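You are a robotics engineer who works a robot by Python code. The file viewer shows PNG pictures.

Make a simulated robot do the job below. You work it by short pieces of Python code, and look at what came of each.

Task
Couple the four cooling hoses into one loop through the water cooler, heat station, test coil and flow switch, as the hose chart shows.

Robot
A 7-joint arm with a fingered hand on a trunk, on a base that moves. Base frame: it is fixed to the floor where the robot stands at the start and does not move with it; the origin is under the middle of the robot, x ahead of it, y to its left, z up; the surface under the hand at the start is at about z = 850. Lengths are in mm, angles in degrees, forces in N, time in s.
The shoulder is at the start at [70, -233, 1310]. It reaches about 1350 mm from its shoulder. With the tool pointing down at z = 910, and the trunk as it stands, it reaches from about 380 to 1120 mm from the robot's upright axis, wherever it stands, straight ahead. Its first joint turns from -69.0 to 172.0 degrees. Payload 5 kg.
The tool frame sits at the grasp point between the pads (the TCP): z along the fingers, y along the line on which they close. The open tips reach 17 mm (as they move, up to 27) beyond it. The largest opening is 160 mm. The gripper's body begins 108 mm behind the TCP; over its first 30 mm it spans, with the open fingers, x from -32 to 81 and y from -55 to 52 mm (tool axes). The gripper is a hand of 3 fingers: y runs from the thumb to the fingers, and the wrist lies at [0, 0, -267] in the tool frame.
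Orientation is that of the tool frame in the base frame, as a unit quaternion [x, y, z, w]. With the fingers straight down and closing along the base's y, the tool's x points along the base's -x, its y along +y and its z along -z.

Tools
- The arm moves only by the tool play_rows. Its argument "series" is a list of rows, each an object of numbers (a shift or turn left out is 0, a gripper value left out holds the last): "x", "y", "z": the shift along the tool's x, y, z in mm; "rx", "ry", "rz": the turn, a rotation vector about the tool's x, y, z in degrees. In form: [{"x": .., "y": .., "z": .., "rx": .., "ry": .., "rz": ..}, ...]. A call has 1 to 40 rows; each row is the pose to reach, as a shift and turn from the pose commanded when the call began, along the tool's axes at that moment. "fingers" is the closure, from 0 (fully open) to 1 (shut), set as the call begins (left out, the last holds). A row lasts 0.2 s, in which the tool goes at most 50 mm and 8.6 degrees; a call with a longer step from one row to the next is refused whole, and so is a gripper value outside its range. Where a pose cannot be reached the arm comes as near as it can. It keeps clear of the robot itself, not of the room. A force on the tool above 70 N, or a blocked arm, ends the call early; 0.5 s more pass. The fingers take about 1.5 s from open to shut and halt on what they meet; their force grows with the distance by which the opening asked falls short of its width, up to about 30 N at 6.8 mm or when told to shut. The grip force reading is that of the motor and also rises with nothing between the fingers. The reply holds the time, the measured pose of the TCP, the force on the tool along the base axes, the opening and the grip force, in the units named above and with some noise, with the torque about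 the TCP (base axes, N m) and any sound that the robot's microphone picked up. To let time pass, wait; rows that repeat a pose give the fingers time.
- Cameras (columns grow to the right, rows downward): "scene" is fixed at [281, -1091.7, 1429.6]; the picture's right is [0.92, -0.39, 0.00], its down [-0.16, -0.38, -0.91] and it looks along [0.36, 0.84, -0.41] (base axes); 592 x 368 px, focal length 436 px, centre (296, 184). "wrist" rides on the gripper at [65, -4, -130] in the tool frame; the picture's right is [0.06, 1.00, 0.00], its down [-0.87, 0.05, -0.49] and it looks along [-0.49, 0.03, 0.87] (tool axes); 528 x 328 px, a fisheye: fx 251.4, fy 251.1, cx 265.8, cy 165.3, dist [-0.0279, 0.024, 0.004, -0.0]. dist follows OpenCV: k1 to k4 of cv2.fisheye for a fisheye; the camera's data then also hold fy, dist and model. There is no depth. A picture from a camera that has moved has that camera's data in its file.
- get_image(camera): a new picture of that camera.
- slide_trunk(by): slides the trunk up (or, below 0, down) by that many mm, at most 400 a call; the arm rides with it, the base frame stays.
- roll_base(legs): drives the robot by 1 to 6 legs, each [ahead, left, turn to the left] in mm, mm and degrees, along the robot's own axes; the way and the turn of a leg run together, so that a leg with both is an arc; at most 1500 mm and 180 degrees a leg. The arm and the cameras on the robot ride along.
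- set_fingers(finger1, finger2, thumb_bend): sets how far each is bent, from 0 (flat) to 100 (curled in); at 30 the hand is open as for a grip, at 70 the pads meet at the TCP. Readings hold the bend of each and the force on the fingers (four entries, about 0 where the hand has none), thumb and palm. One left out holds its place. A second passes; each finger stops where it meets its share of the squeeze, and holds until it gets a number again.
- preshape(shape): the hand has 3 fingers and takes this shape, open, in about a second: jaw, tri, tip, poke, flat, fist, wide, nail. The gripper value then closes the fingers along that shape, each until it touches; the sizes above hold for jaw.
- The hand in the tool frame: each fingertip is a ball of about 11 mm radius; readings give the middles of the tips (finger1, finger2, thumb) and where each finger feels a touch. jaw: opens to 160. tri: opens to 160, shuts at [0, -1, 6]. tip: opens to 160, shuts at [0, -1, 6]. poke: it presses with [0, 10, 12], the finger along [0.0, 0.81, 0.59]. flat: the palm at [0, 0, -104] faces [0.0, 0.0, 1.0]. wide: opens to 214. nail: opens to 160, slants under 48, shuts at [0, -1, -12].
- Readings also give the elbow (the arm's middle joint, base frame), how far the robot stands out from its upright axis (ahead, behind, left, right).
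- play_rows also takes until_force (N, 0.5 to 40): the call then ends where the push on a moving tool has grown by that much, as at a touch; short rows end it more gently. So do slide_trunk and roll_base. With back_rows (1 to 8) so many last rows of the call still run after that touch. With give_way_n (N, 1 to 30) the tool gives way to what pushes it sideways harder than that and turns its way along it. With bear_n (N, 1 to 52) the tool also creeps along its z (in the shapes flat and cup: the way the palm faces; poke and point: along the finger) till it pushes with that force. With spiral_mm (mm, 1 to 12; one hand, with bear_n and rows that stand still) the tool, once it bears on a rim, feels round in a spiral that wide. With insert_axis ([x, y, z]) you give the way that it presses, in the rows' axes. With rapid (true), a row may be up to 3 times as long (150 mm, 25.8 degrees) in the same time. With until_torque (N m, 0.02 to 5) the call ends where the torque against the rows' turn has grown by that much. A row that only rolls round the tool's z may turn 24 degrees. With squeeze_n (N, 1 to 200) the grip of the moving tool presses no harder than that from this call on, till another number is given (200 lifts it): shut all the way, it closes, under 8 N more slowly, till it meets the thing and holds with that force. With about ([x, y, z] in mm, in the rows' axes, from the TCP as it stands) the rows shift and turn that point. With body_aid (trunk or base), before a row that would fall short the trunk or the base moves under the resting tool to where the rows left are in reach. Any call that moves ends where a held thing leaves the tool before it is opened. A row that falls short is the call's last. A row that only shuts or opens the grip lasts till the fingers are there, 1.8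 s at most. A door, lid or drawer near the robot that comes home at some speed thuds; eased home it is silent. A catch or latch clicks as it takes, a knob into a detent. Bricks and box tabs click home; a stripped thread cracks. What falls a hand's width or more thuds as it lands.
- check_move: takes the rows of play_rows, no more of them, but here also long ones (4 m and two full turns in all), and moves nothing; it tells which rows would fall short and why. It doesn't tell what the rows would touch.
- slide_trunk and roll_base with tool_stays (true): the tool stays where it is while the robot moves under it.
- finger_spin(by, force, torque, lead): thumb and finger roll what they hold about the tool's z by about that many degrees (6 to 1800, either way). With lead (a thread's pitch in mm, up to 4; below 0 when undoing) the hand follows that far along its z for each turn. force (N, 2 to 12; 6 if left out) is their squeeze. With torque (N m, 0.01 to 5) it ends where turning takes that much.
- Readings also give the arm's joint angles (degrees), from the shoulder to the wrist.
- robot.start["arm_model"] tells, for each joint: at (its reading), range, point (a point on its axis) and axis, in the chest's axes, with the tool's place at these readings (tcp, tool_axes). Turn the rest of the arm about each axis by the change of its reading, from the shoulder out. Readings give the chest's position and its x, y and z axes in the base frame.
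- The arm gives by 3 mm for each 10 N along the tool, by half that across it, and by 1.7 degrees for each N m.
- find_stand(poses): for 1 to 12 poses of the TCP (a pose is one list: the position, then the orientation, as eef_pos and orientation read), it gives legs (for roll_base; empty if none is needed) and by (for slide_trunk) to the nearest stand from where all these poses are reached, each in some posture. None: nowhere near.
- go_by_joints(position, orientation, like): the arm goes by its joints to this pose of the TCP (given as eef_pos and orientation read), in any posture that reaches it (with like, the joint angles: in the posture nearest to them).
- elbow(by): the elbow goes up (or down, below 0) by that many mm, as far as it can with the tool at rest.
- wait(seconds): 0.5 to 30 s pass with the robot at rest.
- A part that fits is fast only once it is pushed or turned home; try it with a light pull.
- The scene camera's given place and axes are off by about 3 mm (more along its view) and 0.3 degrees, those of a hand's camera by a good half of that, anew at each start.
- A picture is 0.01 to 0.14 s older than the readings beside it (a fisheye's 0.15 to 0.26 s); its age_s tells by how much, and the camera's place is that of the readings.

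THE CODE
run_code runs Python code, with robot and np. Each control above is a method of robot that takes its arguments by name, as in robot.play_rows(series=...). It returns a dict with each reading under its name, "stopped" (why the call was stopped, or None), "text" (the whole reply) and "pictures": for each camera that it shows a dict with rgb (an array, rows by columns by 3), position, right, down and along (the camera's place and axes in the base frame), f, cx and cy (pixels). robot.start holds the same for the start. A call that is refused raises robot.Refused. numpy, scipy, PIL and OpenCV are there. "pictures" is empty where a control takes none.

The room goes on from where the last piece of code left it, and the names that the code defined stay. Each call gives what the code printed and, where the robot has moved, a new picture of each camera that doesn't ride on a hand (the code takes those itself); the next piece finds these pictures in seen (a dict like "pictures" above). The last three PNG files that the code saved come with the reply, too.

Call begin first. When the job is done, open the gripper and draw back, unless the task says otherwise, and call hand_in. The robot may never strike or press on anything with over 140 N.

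Request:
begin()

```text
The code runs in /workdir/runs/start0.
clock: 0.0
eef_pos: [632.8, -492.8, 1251.0]
orientation: [0.0, 1.0, -0.001, -0.001]
ft_force: [-1.1, -0.5, 0.4]
moment: [0.02, 0.02, 0.01]
gripper_width: 159.7
gripper_force: 0.1
shape: jaw
bend: [30.0, 30.0, 30.0]
finger forces: [0.0, 0.0, 0.0, 0.1, 0.0, 0.0]
fingertips: [[14.8, 89.6, 7.1], [-14.7, 90.3, 7.1], [-0.2, -92.1, 4.9]]
joint angles: [-16.2, 134.4, 20.2, 111.3, -70.3, 37.8, 42.7]
elbow: [211.4, -625.7, 1685.4]
trunk travel left (down, up): [-700.0, 240.0]
robot x, y, heading: [1.8, -3.3, 0.0]
stands out: [697.0, 280.0, 280.0, 735.0]
chest position: [3.8, -6.0, 1309.3]
chest axes: [[1.0, 0.0, -0.003], [0.0, 1.0, 0.005], [0.003, -0.005, 1.0]]
at 0 s; pictures: scene
```

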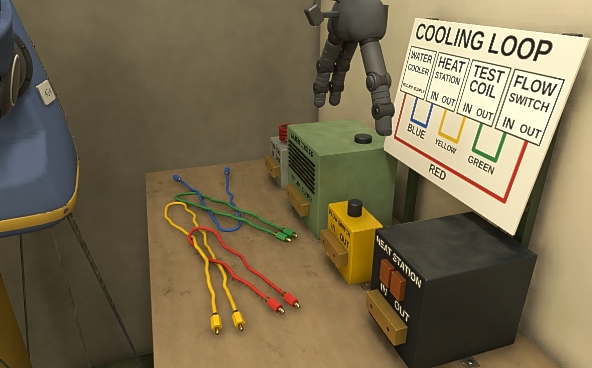

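```python
from PIL import Image
import cv2
print({k:v for k,v in robot.start.items() if k not in('pictures','text')})
r=robot.get_image(camera='wrist')
p=r['pictures']['wrist']
print({k:v for k,v in p.items() if k!='rgb'})
Image.fromarray(p['rgb']).resize((1056,656),Image.LANCZOS).save('w.png')
s=robot.start['pictures']['scene']
print({k:v for k,v in s.items() if k!='rgb'})
Image.fromarray(s['rgb']).resize((1776,1104),Image.LANCZOS).save('s.png')
```

```text
{'stopped': None, 'clock': 0.0, 'eef_pos': [632.8, -492.8, 1251.0], 'orientation': [0.0, 1.0, -0.001, -0.001], 'ft_force': [-1.1, -0.5, 0.4], 'moment': [0.02, 0.02, 0.01], 'gripper_width': 159.7, 'gripper_force': 0.1, 'shape': 'jaw', 'bend': [30.0, 30.0, 30.0], 'finger forces': [0.0, 0.0, 0.0, 0.1, 0.0, 0.0], 'fingertips': [[14.8, 89.6, 7.1], [-14.7, 90.3, 7.1], [-0.2, -92.1, 4.9]], 'joint angles': [-16.2, 134.4, 20.2, 111.3, -70.3, 37.8, 42.7], 'elbow': [211.4, -625.7, 1685.4], 'trunk travel left (down, up)': [-700.0, 240.0], 'robot x, y, heading': [1.8, -3.3, 0.0], 'stands out': [697.0, 280.0, 280.0, 735.0], 'chest position': [3.8, -6.0, 1309.3], 'chest axes': [[1.0, 0.0, -0.003], [0.0, 1.0, 0.005], [0.003, -0.005, 1.0]], 'arm_model': {'at': [-16.18, 134.36, 20.21, 111.31, -70.3, 37.81, 42.69], 'range': [[-66.0, 170.0], [-23.0, 147.0], [-147.0, 147.0], [2.0, 144.0], [-84.0, 84.0], [-115.0, 115.0], [-172.0, 172.0]], 'point': [[66.1, -138.7, 1.4], [66.1, -226.6, 1.9], [98.6, -346.5, 115.7], [210.9, -617.1, 380.5], [584.6, -433.7, 290.8], [624.2, -476.9, 217.0], [624.4, -477.4, 162.0]], 'axis': [[0.0, -1.0, 0.005], [-0.9612, 0.0014, 0.2758], [0.1928, -0.7116, 0.6756], [-0.1471, 0.6598, 0.7369], [0.5323, -0.5751, 0.6212], [0.7354, 0.6777, -0.0027], [0.0051, -0.0095, -0.9999]], 'slides': [False, False, False, False, False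, False, False], 'tcp': [625.5, -479.4, -49.8], 'tool_axes': [[-1.0, 0.0005, -0.0051], [0.0005, 1.0, -0.0095], [0.0051, -0.0095, -0.9999]]}}
{'position': array([ 566.7, -496.6, 1380.1]), 'right': array([-6.130e-02,  9.981e-01,  9.000e-04]), 'down': array([0.8694, 0.053 , 0.4912]), 'along': array([ 0.4903,  0.0308, -0.871 ]), 'f': 251.4, 'cx': 265.8, 'cy': 165.3, 'fy': 251.1, 'dist': array([-0.0279,  0.024 ,  0.004 , -0.    ]), 'model': 'fisheye', 'age_s': 0.23}
{'position': array([  281. , -1091.7,  1429.6]), 'right': array([ 0.9201, -0.3916,  0.    ]), 'down': array([-0.1613, -0.3789, -0.9113]), 'along': array([ 0.3568,  0.8385, -0.4118]), 'f': 436.2, 'cx': 296.0, 'cy': 184.0, 'age_s': 0.032}
at 0 s; pictures: w.png, s.png
```

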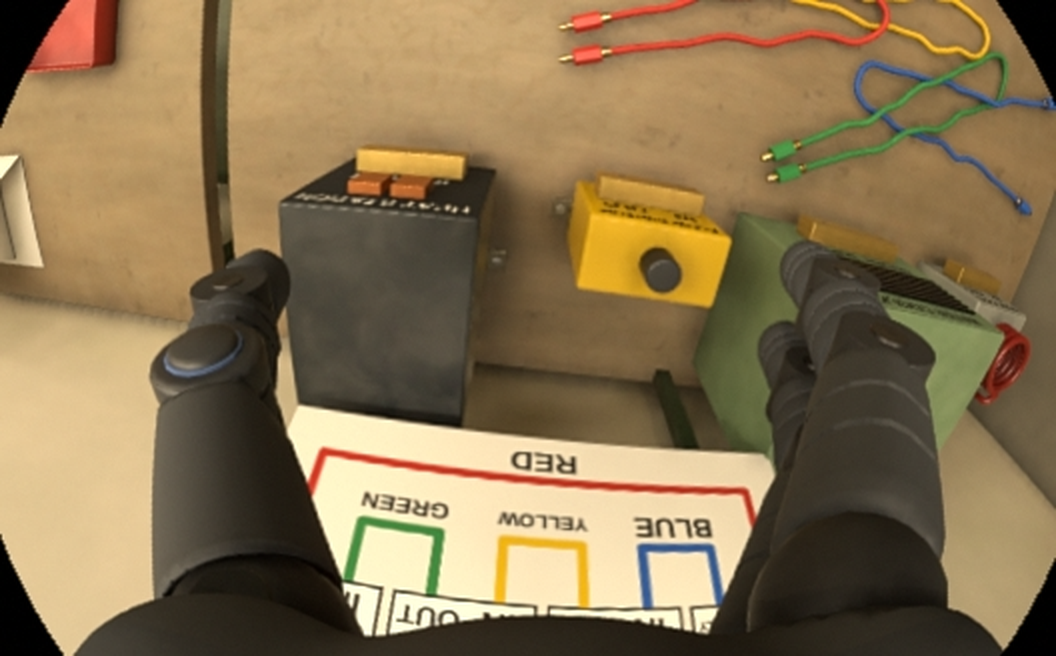

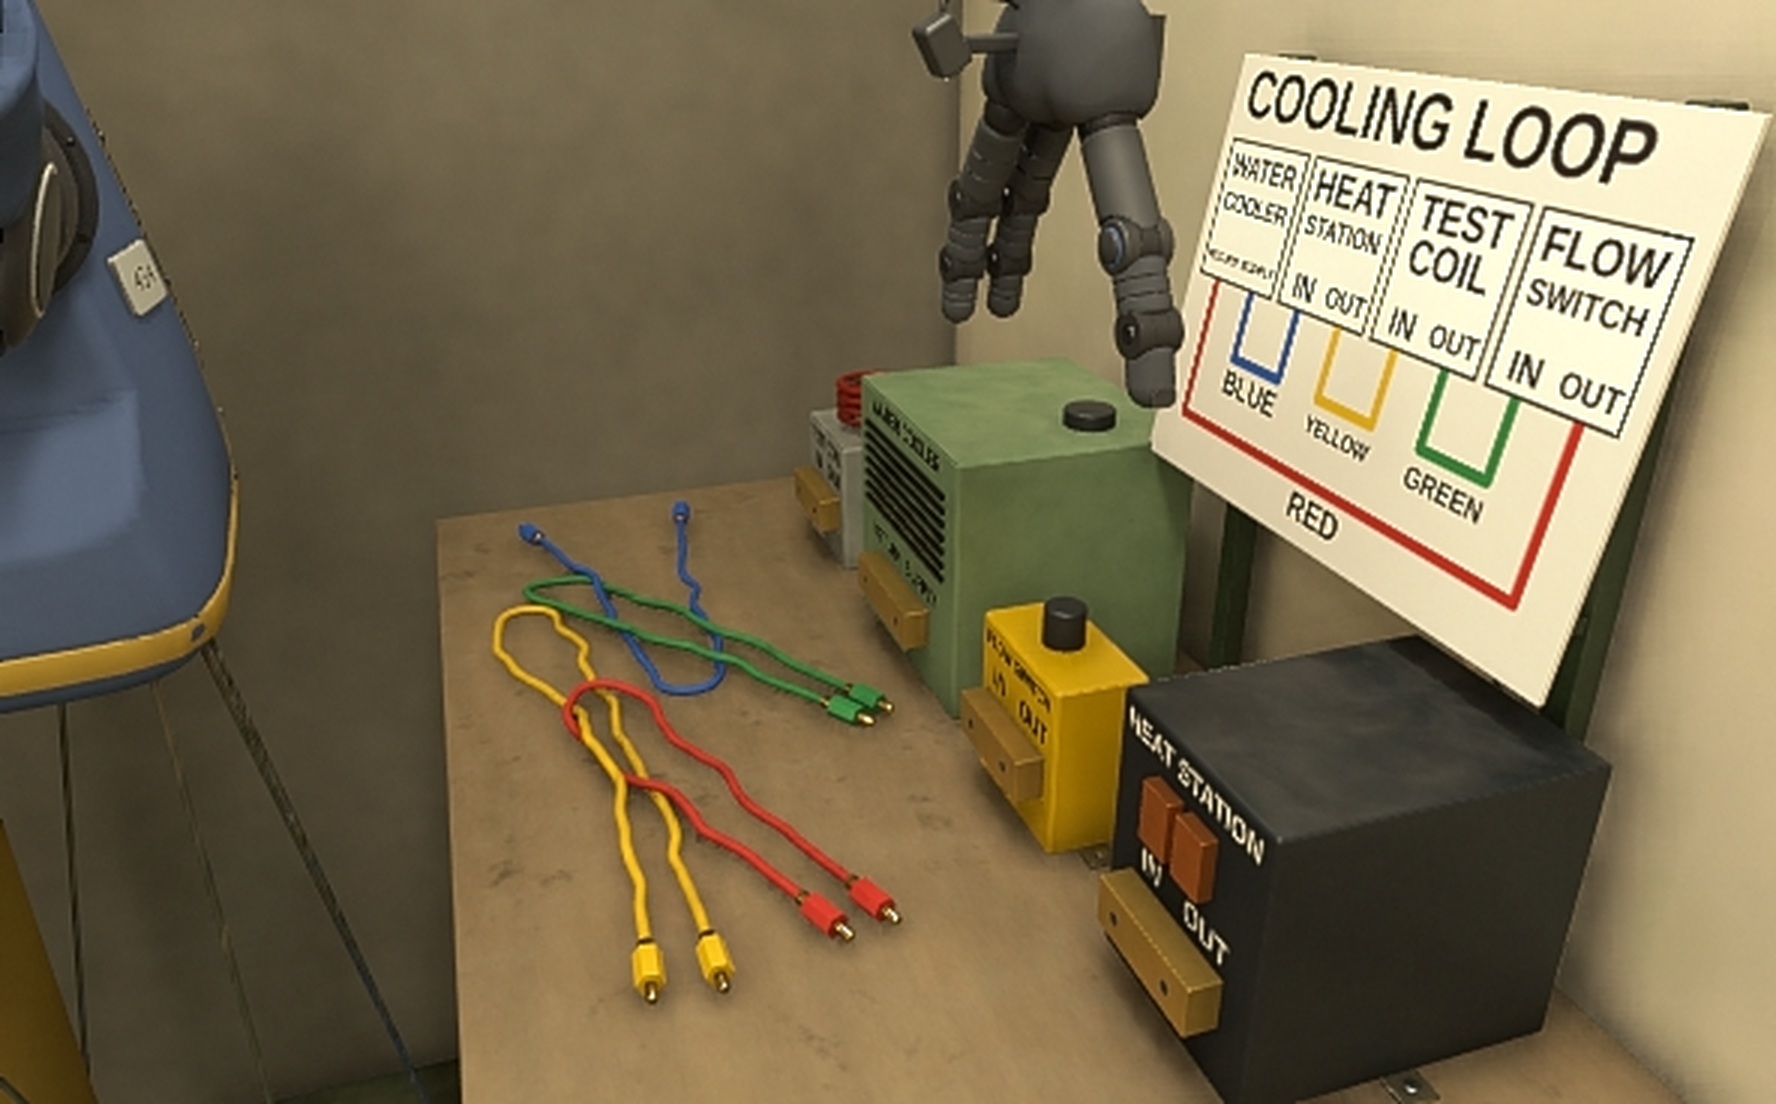

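```python
from scipy.spatial.transform import Rotation as Rot, Slerp
import scipy.optimize as opt
np.set_printoptions(precision=2,suppress=True,linewidth=150)
def ray(p,u,v):
    x=(u-p['cx'])/p['f']; y=(v-p['cy'])/p.get('fy',p['f'])
    if p.get('model')=='fisheye':
        td=np.hypot(x,y); k=p['dist']; t=td
        for _ in range(20):
            t=td/(1+k[0]*t**2+k[1]*t**4+k[2]*t**6+k[3]*t**8)
        s=np.sin(t)/td if td>1e-9 else 1
        d=np.array([x*s,y*s,np.cos(t)])
    else: d=np.array([x,y,1.])
    w=d[0]*np.array(p['right'])+d[1]*np.array(p['down'])+d[2]*np.array(p['along'])
    return np.array(p['position'],float),w/np.linalg.norm(w)
def proj(p,X):
    X=np.atleast_2d(np.array(X,float))-np.array(p['position'])
    c=np.stack([X@p['right'],X@p['down'],X@p['along']],1)
    if p.get('model')=='fisheye':
        r=np.hypot(c[:,0],c[:,1]); t=np.arctan2(r,c[:,2]); k=p['dist']
        td=t*(1+k[0]*t**2+k[1]*t**4+k[2]*t**6+k[3]*t**8)
        s=td/np.maximum(r,1e-9)
        return np.stack([p['cx']+p['f']*c[:,0]*s,p['cy']+p['fy']*c[:,1]*s],1)
    return np.stack([p['cx']+p['f']*c[:,0]/c[:,2],p['cy']+p['f']*c[:,1]/c[:,2]],1)
def onz(p,u,v,z):
    o,d=ray(p,u,v); return o+d*(z-o[2])/d[2]
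def onplane(p,u,v,P,n):
    o,d=ray(p,u,v); n=np.array(n,float); return o+d*((np.array(P)-o)@n)/(d@n)
def tri(obs):
    A=np.zeros((3,3));b=np.zeros(3);R=[]
    for p,u,v in obs:
        o,d=ray(p,u,v);M=np.eye(3)-np.outer(d,d);A+=M;b+=M@o;R.append((o,M))
    X=np.linalg.solve(A,b)
    return X,[round(float(np.linalg.norm(M@(X-o))),1) for o,M in R]
S0=robot.start['pictures']['scene']; W0=p
def sc(u,v,k): return ((u+.5)/k-.5,(v+.5)/k-.5)
for name,a,b in [('red1',(822,915),(587,22)),('red2',(872,897),(587,54)),('green1',(848,710),(783,151)),('green2',(868,697),(788,173)),
  ('heat top front L',(1128,688),(488,218)),('heat top front R',(1278,840),(279,203)),('flow knob',(1065,606),(662,272)),('heatblockL',(1102,877),(468,155)),('heatblockR',(1192,995),(357,149)),('chart BR',(1538,706),(298,407)),('chart BL',(1152,445),(770,455))]:
    print(name,tri([(S0,*sc(*a,3)),(W0,*sc(*b,2))]))
for name,a in [('y1',(648,965)),('y2',(715,957)),('b1',(530,533)),('b2',(681,513)),('tbl',(437,520)),('tbl2',(460,1100)),('coilbase',(848,567)),('coolbase',(955,718)),('flowbase',(1045,852))]:
    print(name,onz(S0,*sc(*a,3),855))
```

```text
red1 (array([ 507.42, -446.07,  861.24]), [0.6, 0.6])
red2 (array([ 542.29, -444.35,  863.68]), [1.7, 1.7])
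green1 (array([ 613.71, -216.81,  864.55]), [2.5, 2.5])
green2 (array([ 637.07, -204.91,  864.93]), [1.9, 1.9])
heat top front L (array([ 673.99, -522.99, 1034.37]), [3.5, 3.5])
heat top front R (array([ 660.07, -683.37, 1038.67]), [0.9, 0.9])
flow knob (array([ 712.87, -384.64, 1017.89]), [2.7, 2.7])
heatblockL (array([ 646.92, -551.38,  924.54]), [3.7, 3.7])
heatblockR (array([ 639.87, -656.76,  925.09]), [2.3, 2.3])
chart BR (array([ 826.1 , -679.42, 1073.1 ]), [0.7, 0.7])
chart BL (array([ 861.86, -258.2 , 1073.72]), [3.7, 3.7])
y1 [ 393.31 -440.94  855.  ]
y2 [ 434.08 -450.41  855.  ]
b1 [435.31 282.76 855.  ]
b2 [603.48 273.66 855.  ]
tbl [344.63 361.45 855.  ]
tbl2 [ 272.11 -505.67  855.  ]
coilbase [725.7   62.43 855.  ]
coolbase [ 698.68 -250.62  855.  ]
flowbase [ 679.16 -438.12  855.  ]
at 0 s; pictures: none, as the robot has not moved
```

```python
import time, pickle
LAST={'r':robot.start}
def rec(r):
    if 'eef_pos' in r: LAST['r']=r
    return r
def pose(r=None):
    r=r or LAST['r']; return np.array(r['eef_pos'],float),Rot.from_quat(r['orientation']).as_matrix()
def brief(r=None):
    r=r or LAST['r']
    print('t',r['clock'],'pos',r['eef_pos'],'F',r['ft_force'],'M',r.get('moment'),'w',r['gripper_width'],'gf',r['gripper_force'],'J',r['joint angles'],'stop',r['stopped'])
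RD=np.array([[-1,0,0],[0,1,0],[0,0,-1.]])
def Rz(a): return Rot.from_euler('z',a,degrees=True).as_matrix()
def Ry(a): return Rot.from_euler('y',a,degrees=True).as_matrix()
def Rx(a): return Rot.from_euler('x',a,degrees=True).as_matrix()
def ori(yaw=0,tilt=0,flip=False):
    # tilt>0: fingers point forward (+x before yaw)
    R=Rz(yaw)@Ry(-tilt)@RD
    return R@Rz(180) if flip else R
def mkrows(wps,step=40,ang=7,start=None):
    p0,R0=start or pose(); rows=[]; pc,Rc=p0,R0
    for P,R in wps:
        P=np.array(P,float); R=Rc if R is None else R
        rv=Rot.from_matrix(Rc.T@R).as_rotvec()
        n=int(max(1,np.ceil(np.linalg.norm(P-pc)/step),np.ceil(np.degrees(np.linalg.norm(rv))/ang)))
        for i in range(1,n+1):
            Pi=pc+(P-pc)*i/n; Ri=Rc@Rot.from_rotvec(rv*i/n).as_matrix()
            d=R0.T@(Pi-p0); w=np.degrees(Rot.from_matrix(R0.T@Ri).as_rotvec())
            rows.append(dict(x=float(d[0]),y=float(d[1]),z=float(d[2]),rx=float(w[0]),ry=float(w[1]),rz=float(w[2])))
        pc,Rc=P,R
    return rows
def go(P,R=None,step=40,ang=7,hold=0,verbose=True,**kw):
    if R is None: R=pose()[1]
    for it in range(6):
        rows=mkrows([(P,R)],step,ang)
        more=len(rows)+hold>40
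        rows=rows[:38] if more else rows+[rows[-1]]*hold
        r=rec(robot.play_rows(series=rows,**kw))
        if r['stopped'] or not more: break
    p,Rm=pose()
    e=np.linalg.norm(p-P); ea=np.degrees(np.linalg.norm(Rot.from_matrix(Rm.T@R).as_rotvec()))
    if verbose: brief(); 
    if e>4 or ea>2: print('  off by',round(e,1),round(ea,1), r['text'][:300] if not r['stopped'] else '')
    return r
def chk(wps,start=None):
    r=robot.check_move(series=mkrows(wps,150,25,start)); return r['text']
def snap(cam='wrist',name=None,k=2,crop=None):
    r=robot.get_image(camera=cam); p=r['pictures'][cam]
    if cam=='wrist': p['tcp']=pose()
    if name: show(p,name,k,crop)
    return p
def show(p,name,k=2,crop=None,pts=None):
    im=p['rgb']; x0=y0=0
    if crop is not None:
        x0,y0,x1,y1=[int(c) for c in crop]; x0=max(x0,0);y0=max(y0,0); im=im[y0:y1,x0:x1]
    im=np.array(Image.fromarray(im).resize((im.shape[1]*k,im.shape[0]*k),Image.BICUBIC))
    if pts is not None:
        for u,v in pts:
            cv2.drawMarker(im,(int(round((u-x0+.5)*k-.5)),int(round((v-y0+.5)*k-.5))),(255,0,255),cv2.MARKER_CROSS,9,1)
    if name: Image.fromarray(im).save(name)
    return im
print(chk([([480,-480,1200],RD),([480,-250,1200],RD),([480,50,1200],RD)]))
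go([480,-480,1200],RD); time.sleep(.4)
A1=snap(name='a1.png',k=3)
go([480,-230,1200],RD); time.sleep(.4)
A2=snap(name='a2.png',k=3)
```

```text
would fall short: row 6 (row 6: joint 2, 5 at its end (1 is at the shoulder); short by 128.0 mm and 0.0 degrees; another posture of the arm reaches the last pose; with body_aid the robot looks for a place from which the rows are in reach)
fingertips at the last pose, as now bent (base frame): [[464.0, 142.0, 1195.0], [494.0, 142.0, 1195.0], [479.0, -40.0, 1197.0]]
t 2.3 pos [480.7, -478.7, 1200.6] F [0.4, 0.3, 0.6] M [0.02, -0.01, -0.01] w 159.8 gf 0.0 J [1.3, 127.4, 9.1, 132.2, -69.3, 33.2, 51.0] stop None
t 4.8 pos [482.2, -229.8, 1199.1] F [0.4, 0.0, 0.0] M [0.0, 0.01, 0.0] w 159.8 gf 0.1 J [-22.7, 138.7, 45.7, 140.1, -58.9, 34.9, 89.2] stop None
at 5 s; pictures: scene, a1.png, a2.png
```

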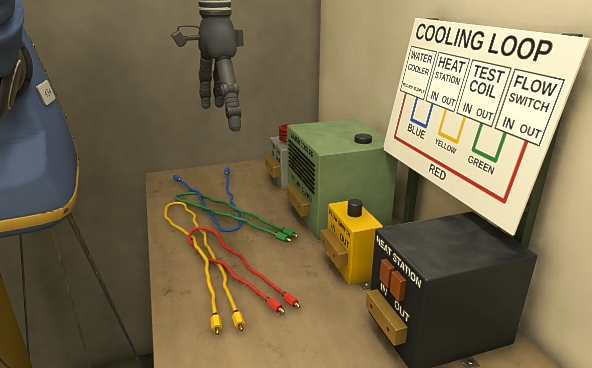

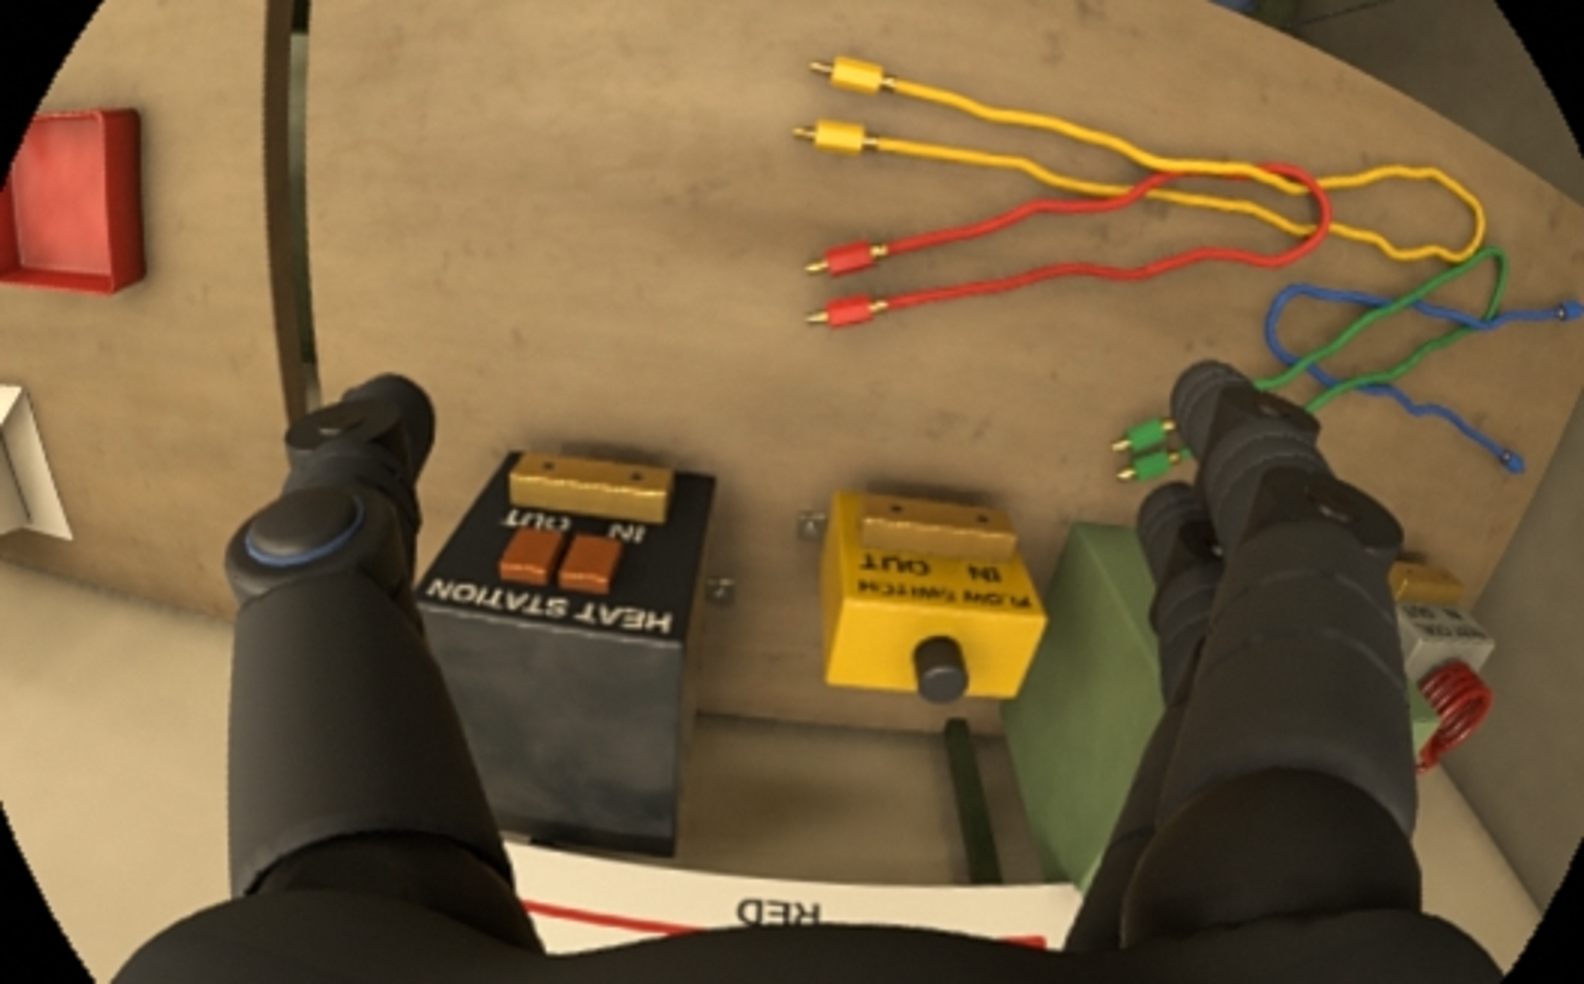

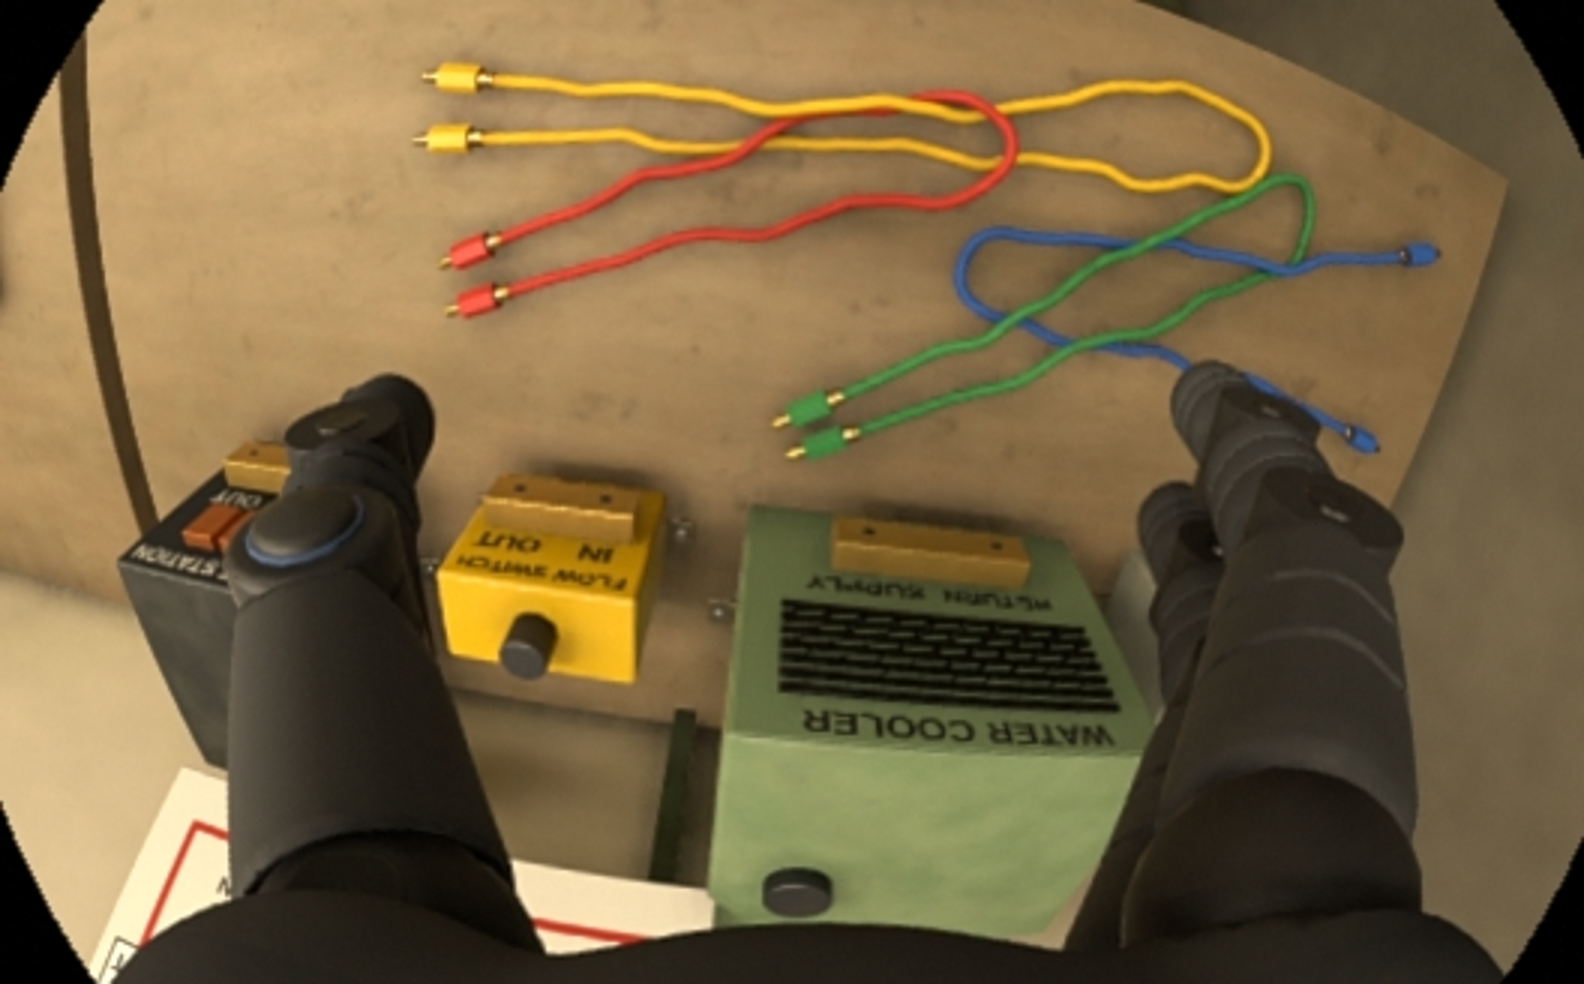

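```python
ims=[]
for sh in ['tri','tip','nail']:
    r=rec(robot.preshape(shape=sh)); print(sh,'open',r['fingertips'],r['gripper_width'],r['bend'])
    r=rec(robot.play_rows(series=[{}]*6,fingers=0.87)); print(sh,'0.87',r['fingertips'],r['gripper_width'],r['bend'])
    time.sleep(.3)
    a=snap(); b=snap('scene')
    ims.append(np.hstack([show(a,None,1),cv2.resize(b['rgb'][0:164,130:300],(340,328))]))
Image.fromarray(np.vstack(ims)).resize((1302,1476),Image.BICUBIC).save('sh.png')
print(r['text'])
```

```text
tri open [[14.9, 90.2, 5.7], [-14.9, 90.4, 5.9], [-0.2, -92.1, 4.9]] 159.8 [30.0, 30.0, 30.0]
tri 0.87 [[15.1, 20.8, 6.9], [-15.2, 20.5, 6.7], [-0.2, -21.9, 4.8]] 19.6 [65.0, 65.0, 65.0]
tip open [[15.2, 89.1, 5.5], [-15.9, 89.2, 7.6], [0.1, -89.0, 6.2]] 159.3 [31.0, 31.0, 32.0]
tip 0.87 [[15.3, 19.8, 5.8], [-15.3, 20.1, 5.8], [0.1, -22.2, 5.1]] 20.9 [65.0, 65.0, 65.0]
nail open [[15.1, 88.8, 7.3], [-14.5, 89.1, 6.7], [-0.4, -89.9, 5.6]] 159.6 [31.0, 31.0, 32.0]
nail 0.87 [[14.7, 21.2, -11.9], [-14.6, 21.2, -12.3], [-0.4, -21.8, -13.2]] 21.3 [70.0, 70.0, 55.0]
clock: 19.1
eef_pos: [481.8, -229.1, 1199.7]
orientation: [0.0, 1.0, 0.0, -0.001]
ft_force: [0.7, -0.1, -0.5]
mean force: [0.09, -0.05, 0.07]
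moment: [-0.04, 0.0, 0.0]
gripper_width: 21.3
gripper_force: 0.1
shape: nail
bend: [70.0, 70.0, 55.0]
finger forces: [0.0, 0.1, 0.0, 0.1, 0.1, 0.0]
fingertips: [[14.7, 21.2, -11.9], [-14.6, 21.2, -12.3], [-0.4, -21.8, -13.2]]
joint angles: [-22.5, 138.7, 45.7, 140.2, -58.9, 35.0, 89.3]
elbow: [262.7, -583.8, 1702.5]
joints allow a turn about the tool's z of: [80.0, -260.0]
trunk travel left (down, up): [-700.0, 240.0]
robot x, y, heading: [1.8, -3.3, 0.0]
stands out: [535.0, 280.0, 280.0, 688.0]
chest position: [2.5, -6.4, 1309.3]
chest axes: [[1.0, 0.0, -0.0027], [0.0, 1.0, 0.0041], [0.0027, -0.0041, 1.0]]
at 19 s; pictures: scene, sh.png
```

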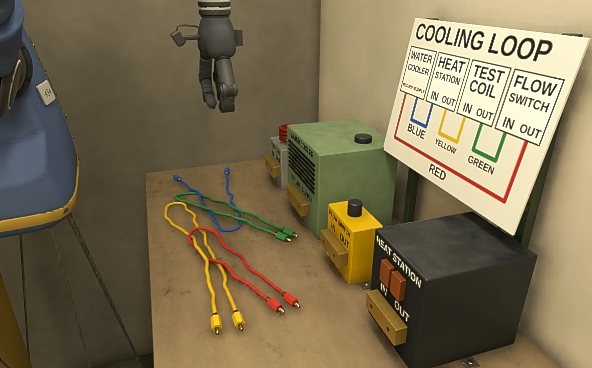

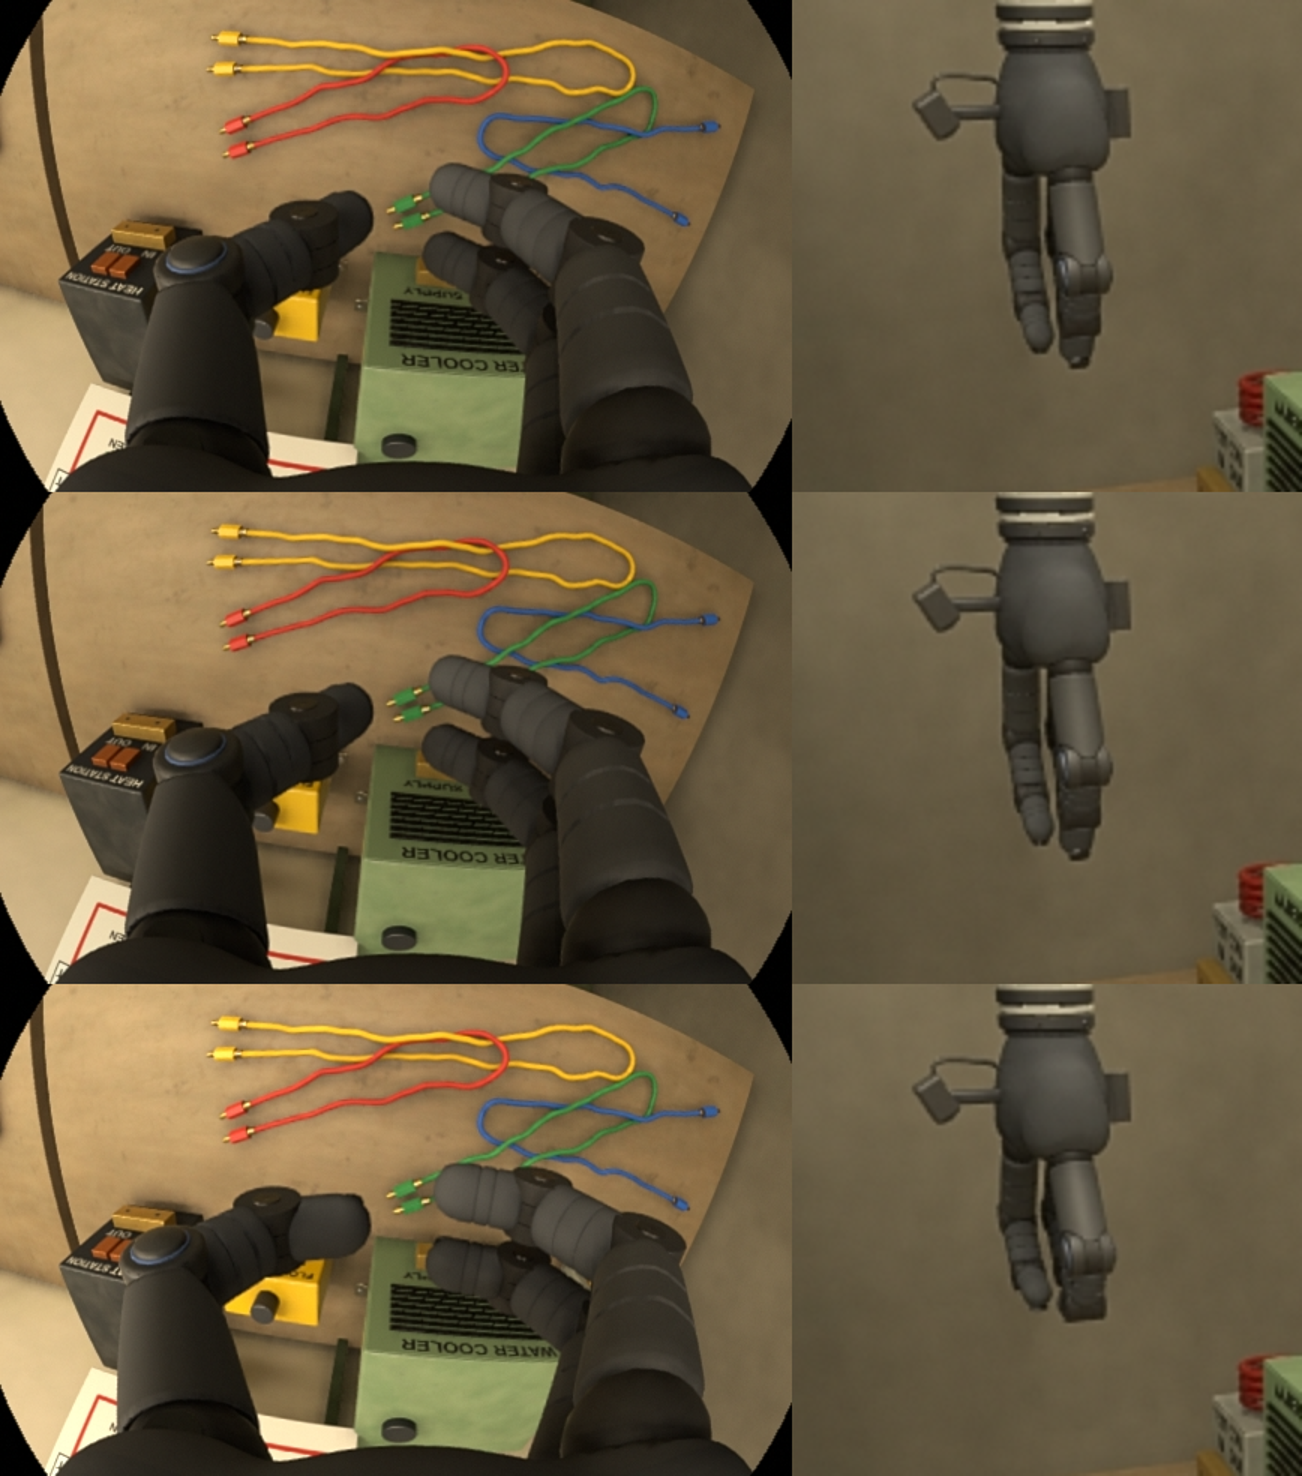

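```python
AM=robot.start['arm_model']
_at=np.array(AM['at']);_pt=np.array(AM['point']);_ax=np.array(AM['axis']);_ax/=np.linalg.norm(_ax,axis=1)[:,None];RNG=np.array(AM['range'])
_T=np.array(AM['tool_axes']).T
def fk(q,full=False):
    R=np.eye(3);t=np.zeros(3);pts=[];axs=[]
    for i in range(7):
        pts.append(R@_pt[i]+t);axs.append(R@_ax[i])
        Ri=Rot.from_rotvec(_ax[i]*np.radians(q[i]-_at[i])).as_matrix()
        t=t+R@(_pt[i]-Ri@_pt[i]);R=R@Ri
    P=R@np.array(AM['tcp'])+t
    return (P,R@_T,np.array(pts),np.array(axs)) if full else (P,R@_T)
def chest(r=None):
    r=r or LAST['r']; return np.array(r['chest position']),np.array(r['chest axes']).T
c,C=chest();P,R=fk(LAST['r']['joint angles']);print(c+C@P,C@R)
r=rec(robot.preshape(shape='jaw'))
go([500,-450,1150],RD)
go([510,-450,960],RD); time.sleep(.4)
B1=snap(name='b1.png',k=3)
```

```text
[ 476.94 -224.4  1203.8 ] [[-1.  0.  0.]
 [ 0.  1. -0.]
 [-0. -0. -1.]]
t 21.9 pos [498.3, -447.3, 1151.5] F [0.3, 0.3, 0.6] M [-0.05, 0.02, 0.0] w 160.1 gf 0.1 J [-9.2, 123.2, 17.8, 133.9, -69.9, 27.0, 56.8] stop None
t 24.0 pos [511.5, -454.6, 961.6] F [-0.2, -0.5, 1.1] M [-0.01, -0.02, -0.02] w 160.1 gf 0.0 J [-30.7, 120.7, 14.8, 133.2, -58.5, 5.9, 57.3] stop None
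  off by 5.1 0.3 clock: 24.0
eef_pos: [511.5, -454.6, 961.6]
orientation: [0.0, 1.0, -0.002, 0.001]
ft_force: [-0.2, -0.5, 1.1]
moment: [-0.01, -0.02, -0.02]
gripper_width: 160.1
gripper_force: 0.0
shape: jaw
bend: [30.0, 30.0, 29.0]
finger forces: [0.1, 0.0, 0.0, 0.1, 0.0, 0.0]
fingertips: [[14.7, 91.0, 7.8], [-14.
at 24 s; pictures: scene, b1.png
```

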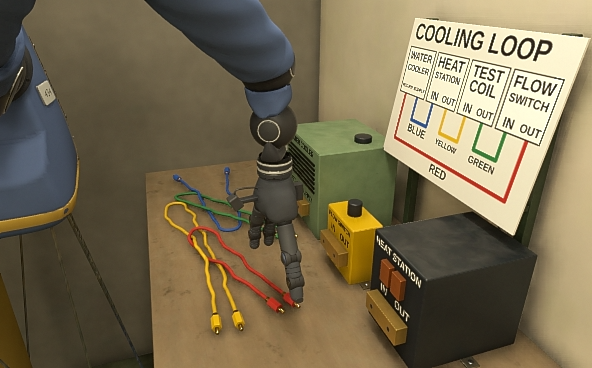

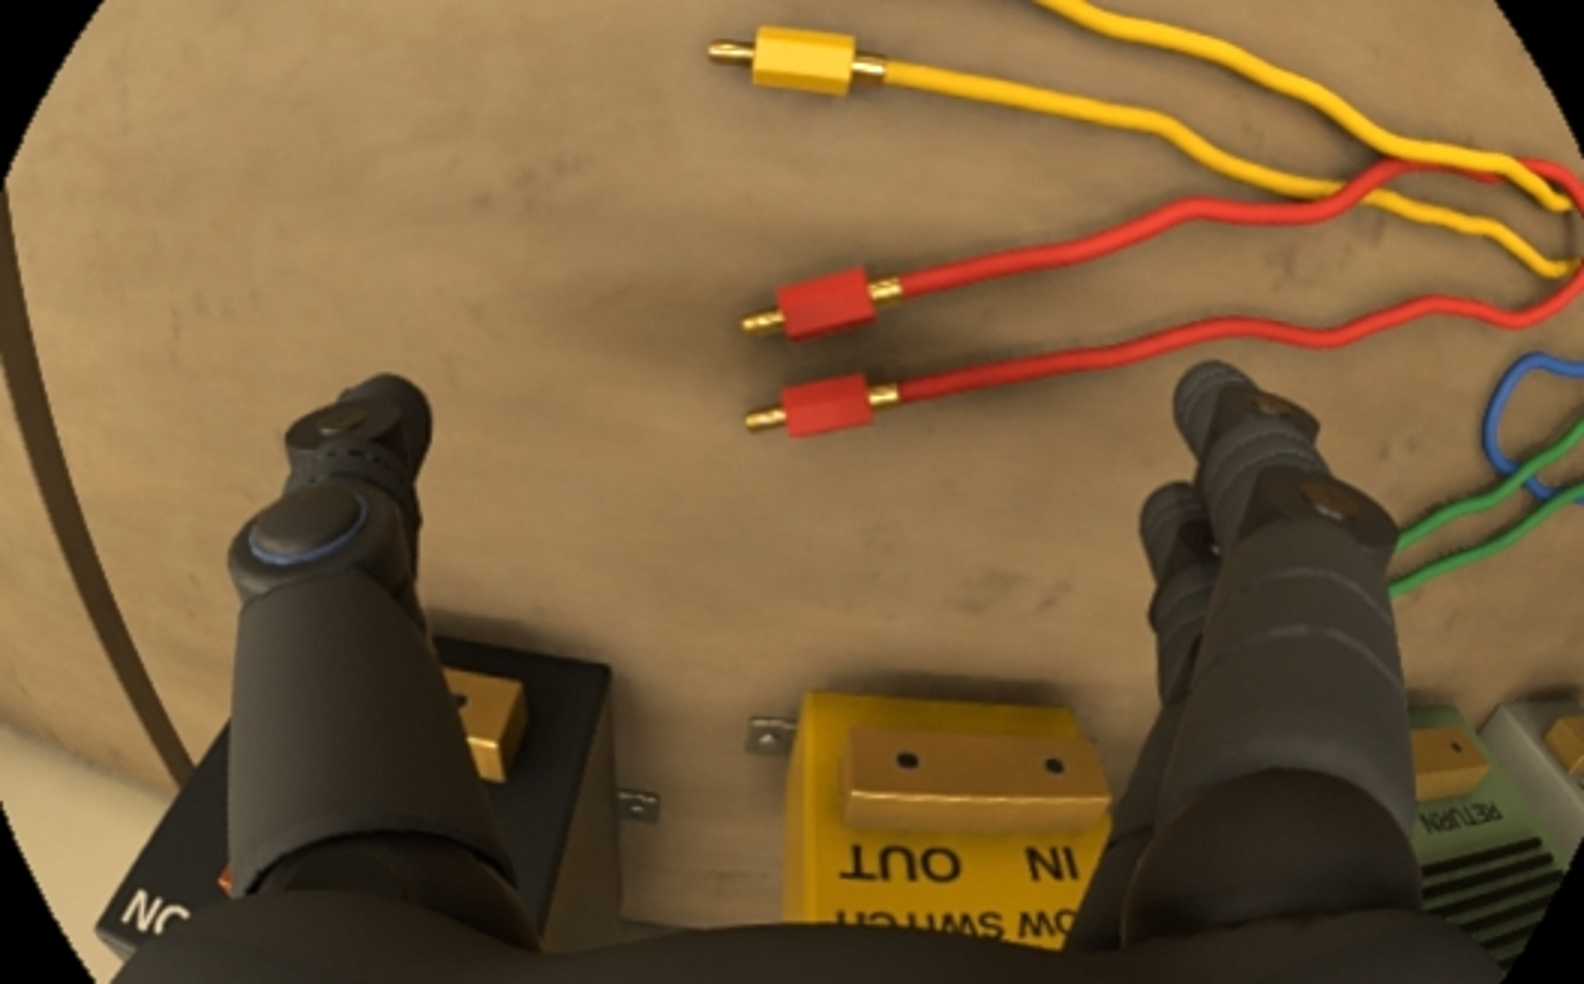

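```python
def go(P,R=None,step=40,ang=7,hold=0,verbose=True,fix=0,**kw):
    P=np.array(P,float)
    if R is None: R=pose()[1]
    for it in range(6):
        rows=mkrows([(P,R)],step,ang)
        more=len(rows)+hold>40
        rows=rows[:38] if more else rows+[rows[-1]]*hold
        r=rec(robot.play_rows(series=rows,**kw))
        if r['stopped'] or not more: break
    for i in range(fix):
        if r['stopped']: break
        r=rec(robot.wait(seconds=0.5))
        p,Rm=pose()
        if np.linalg.norm(p-P)<0.7 and np.degrees(np.linalg.norm(Rot.from_matrix(Rm.T@R).as_rotvec()))<0.4: break
        rows=mkrows([(P,R)],step,ang); r=rec(robot.play_rows(series=rows+[rows[-1]]))
    p,Rm=pose()
    e=np.linalg.norm(p-P); ea=np.degrees(np.linalg.norm(Rot.from_matrix(Rm.T@R).as_rotvec()))
    if verbose: brief()
    if e>4 or ea>2: print('  off by',round(e,1),round(ea,1),[l for l in r['text'].split('\n') if 'short' in l or 'stop' in l or 'sound' in l])
    return r
def snap(cam='wrist',name=None,k=2,crop=None,settle=True):
    if settle and cam=='wrist': rec(robot.wait(seconds=0.5))
    r=robot.get_image(camera=cam); p=r['pictures'][cam]
    if cam=='wrist': p['tcp']=pose()
    if name: show(p,name,k,crop)
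    return p
for i in range(4): rec(robot.wait(seconds=0.5)); print(LAST['r']['eef_pos'],LAST['r']['orientation'],LAST['r']['chest position'])
go([545,-450,900],RD,hold=2)
B2=snap(name='b2.png',k=3)
show(B2,'b2c.png',8,(210,20,370,130));
```

```text
[511.5, -454.6, 961.5] [0.0, 1.0, -0.002, 0.001] [3.9, -7.9, 1307.7]
[511.5, -454.6, 961.5] [0.0, 1.0, -0.002, 0.001] [3.9, -7.9, 1307.7]
[511.4, -454.6, 961.5] [0.0, 1.0, -0.002, 0.001] [3.9, -7.9, 1307.7]
[511.5, -454.6, 961.5] [0.0, 1.0, -0.002, 0.001] [3.9, -7.9, 1307.7]
t 27.9 pos [543.5, -449.3, 900.0] F [0.3, -0.3, 0.4] M [0.01, -0.02, 0.03] w 160.1 gf 0.1 J [-41.9, 123.4, 17.4, 128.3, -52.4, 2.1, 56.4] stop None
at 28 s; pictures: scene, b2.png, b2c.png
```

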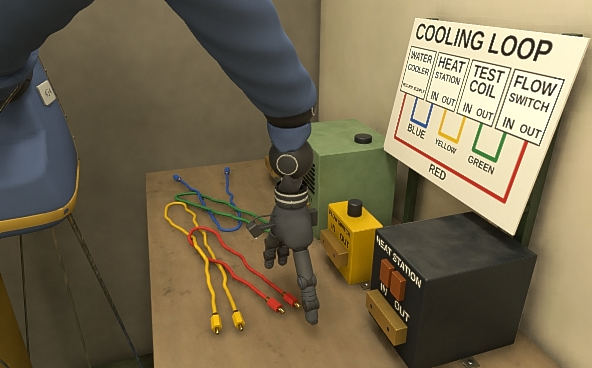

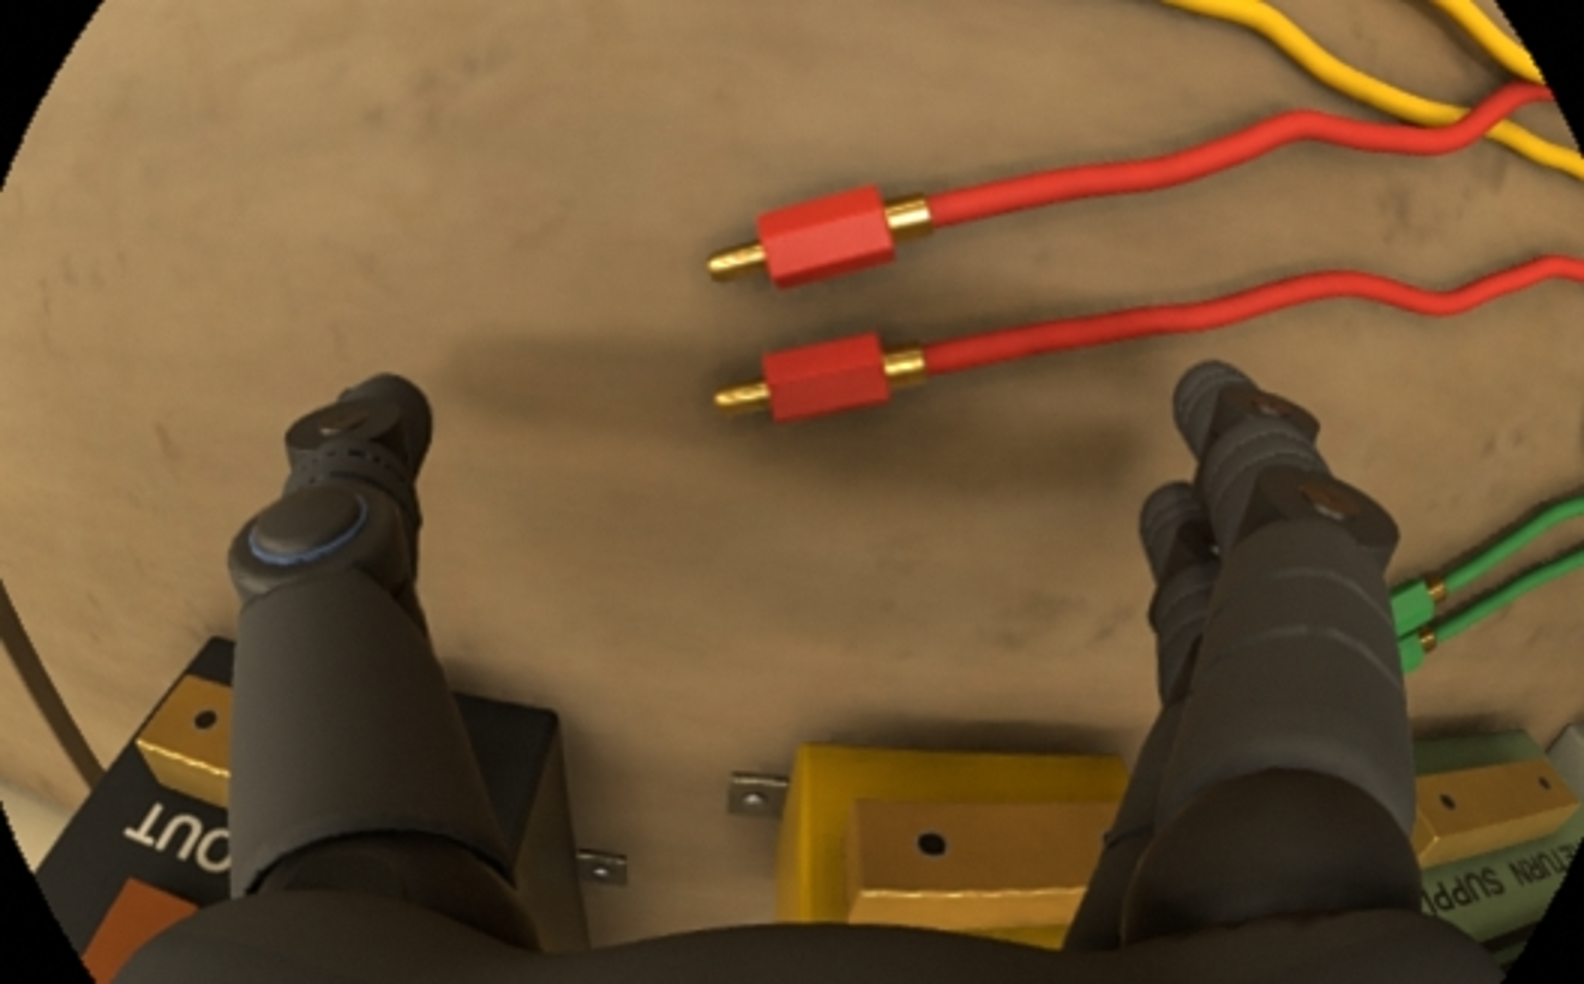

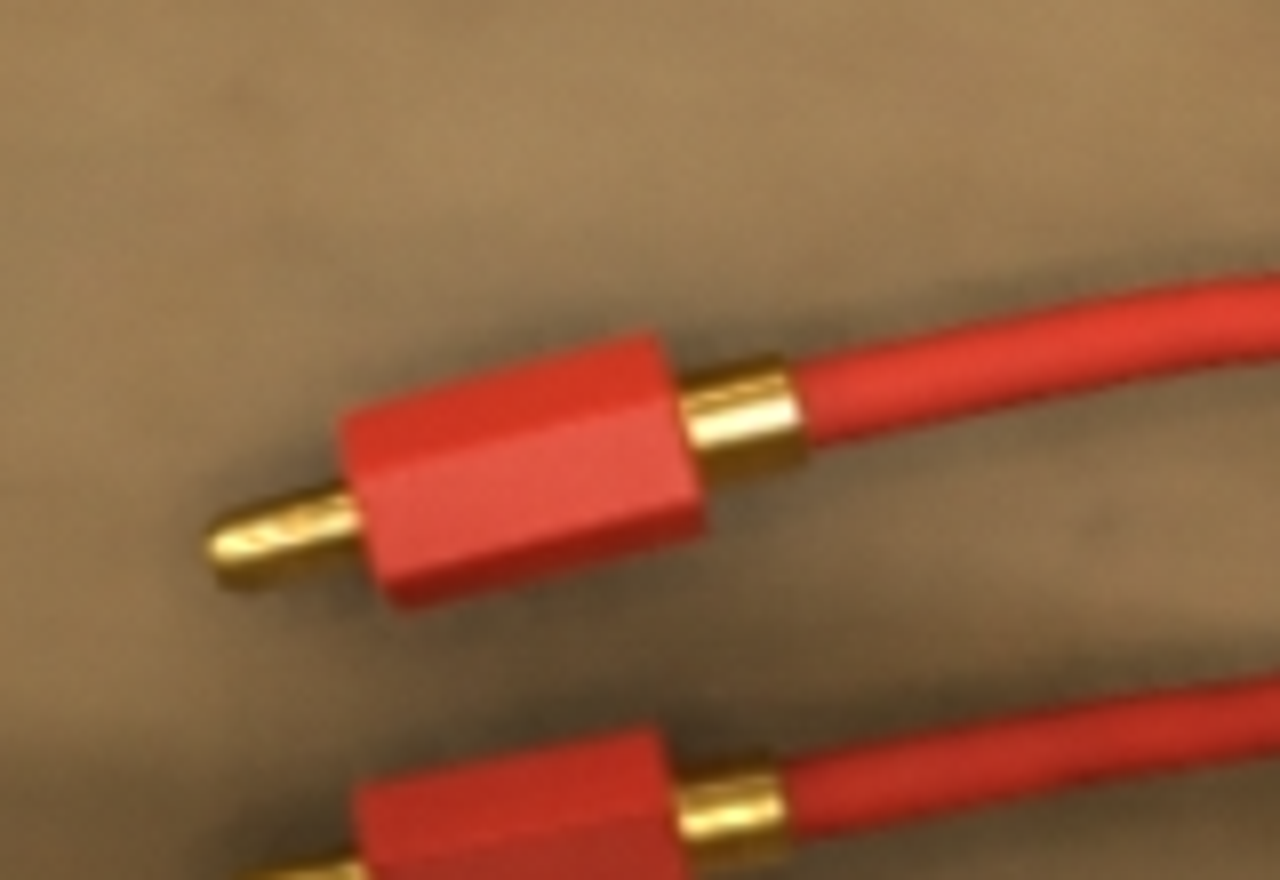

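```python
def cz(u,v,k,x0,y0): return ((u+.5)/k-.5+x0,(v+.5)/k-.5+y0)
print(tri([(B2,*sc(708,267,3)),(B1,*sc(741,324,3)),(A1,*sc(805,269,3)),(A2,*sc(439,265,3))]))
print(tri([(B2,*sc(714,401,3)),(B1,*sc(745,421,3)),(A1,*sc(806,319,3)),(A2,*sc(444,313,3))]))
P=[onz(B2,*cz(u,v,8,210,20),859) for u,v in [(203,556),(362,523),(682,432),(802,403),(338,417),(395,608),(660,332),(708,528),(285,497),(300,572),(735,368),(755,472),(1000,318),(1015,400)]]
print(np.array(P))
d=lambda i,j: round(np.linalg.norm(P[i]-P[j]),1)
print('nip',d(0,1),'body',d(1,2),'ferr',d(2,3),'wid',d(4,5),d(6,7),'nipd',d(8,9),'fd',d(10,11),'hose',d(12,13))
print('flow OUT',tri([(B2,*sc(932,844,3)),(B1,*sc(907,760,3)),(A1,*sc(896,509,3)),(A2,*sc(520,488,3))]))
print('flow IN',tri([(B1,*sc(1054,765,3)),(A1,*sc(982,520,3)),(A2,*sc(606,498,3))]))
print('heat OUT',tri([(B2,*sc(205,719,3)),(A1,*sc(548,466,3)),(A2,*sc(254,454,3)),(S0,*sc(1164,988,3))]))
print('heat IN',tri([(B1,*sc(459,701,3)),(A1,*sc(636,477,3)),(S0,*sc(1114,918,3))]))
print('supply',tri([(B2,*sc(1448,802,3)),(A2,*sc(869,531,3))]))
print('return',tri([(B2,*sc(1544,783,3)),(B1,*sc(1456,747,3)),(A2,*sc(996,546,3))]))
```

```text
(array([ 516.08, -472.52,  855.6 ]), [0.9, 1.1, 1.4, 0.8])
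(array([ 549.29, -469.89,  859.11]), [0.9, 1.2, 1.8, 1.3])
[[ 514.91 -472.05  859.  ]
 [ 511.36 -458.38  859.  ]
 [ 501.37 -431.59  859.  ]
 [ 497.77 -421.5   859.  ]
 [ 502.04 -460.88  859.  ]
 [ 518.89 -455.14  859.  ]
 [ 492.75 -434.22  859.  ]
 [ 509.72 -428.54  859.  ]
 [ 509.34 -465.1   859.  ]
 [ 516.03 -463.54  859.  ]
 [ 495.29 -427.57  859.  ]
 [ 504.32 -424.95  859.  ]
 [ 488.08 -404.95  859.  ]
 [ 495.2  -402.69  859.  ]]
nip 14.1 body 28.6 ferr 10.7 wid 17.8 17.9 nipd 6.9 fd 9.4 hose 7.5
flow OUT (array([ 657.16, -404.34,  910.43]), [0.8, 1.7, 1.6, 0.4])
flow IN (array([ 661.65, -344.74,  910.81]), [1.4, 1.8, 1.1])
heat OUT (array([ 640.38, -634.14,  909.19]), [0.8, 2.1, 1.3, 1.8])
heat IN (array([ 645.36, -573.67,  910.36]), [1.6, 2.8, 1.7])
supply (array([ 675.31, -170.26,  910.13]), [0.1, 0.1])
return (array([681.89, -81.7 , 911.45]), [1.3, 1.4, 0.2])
at 28 s; pictures: none, as the robot has not moved
```

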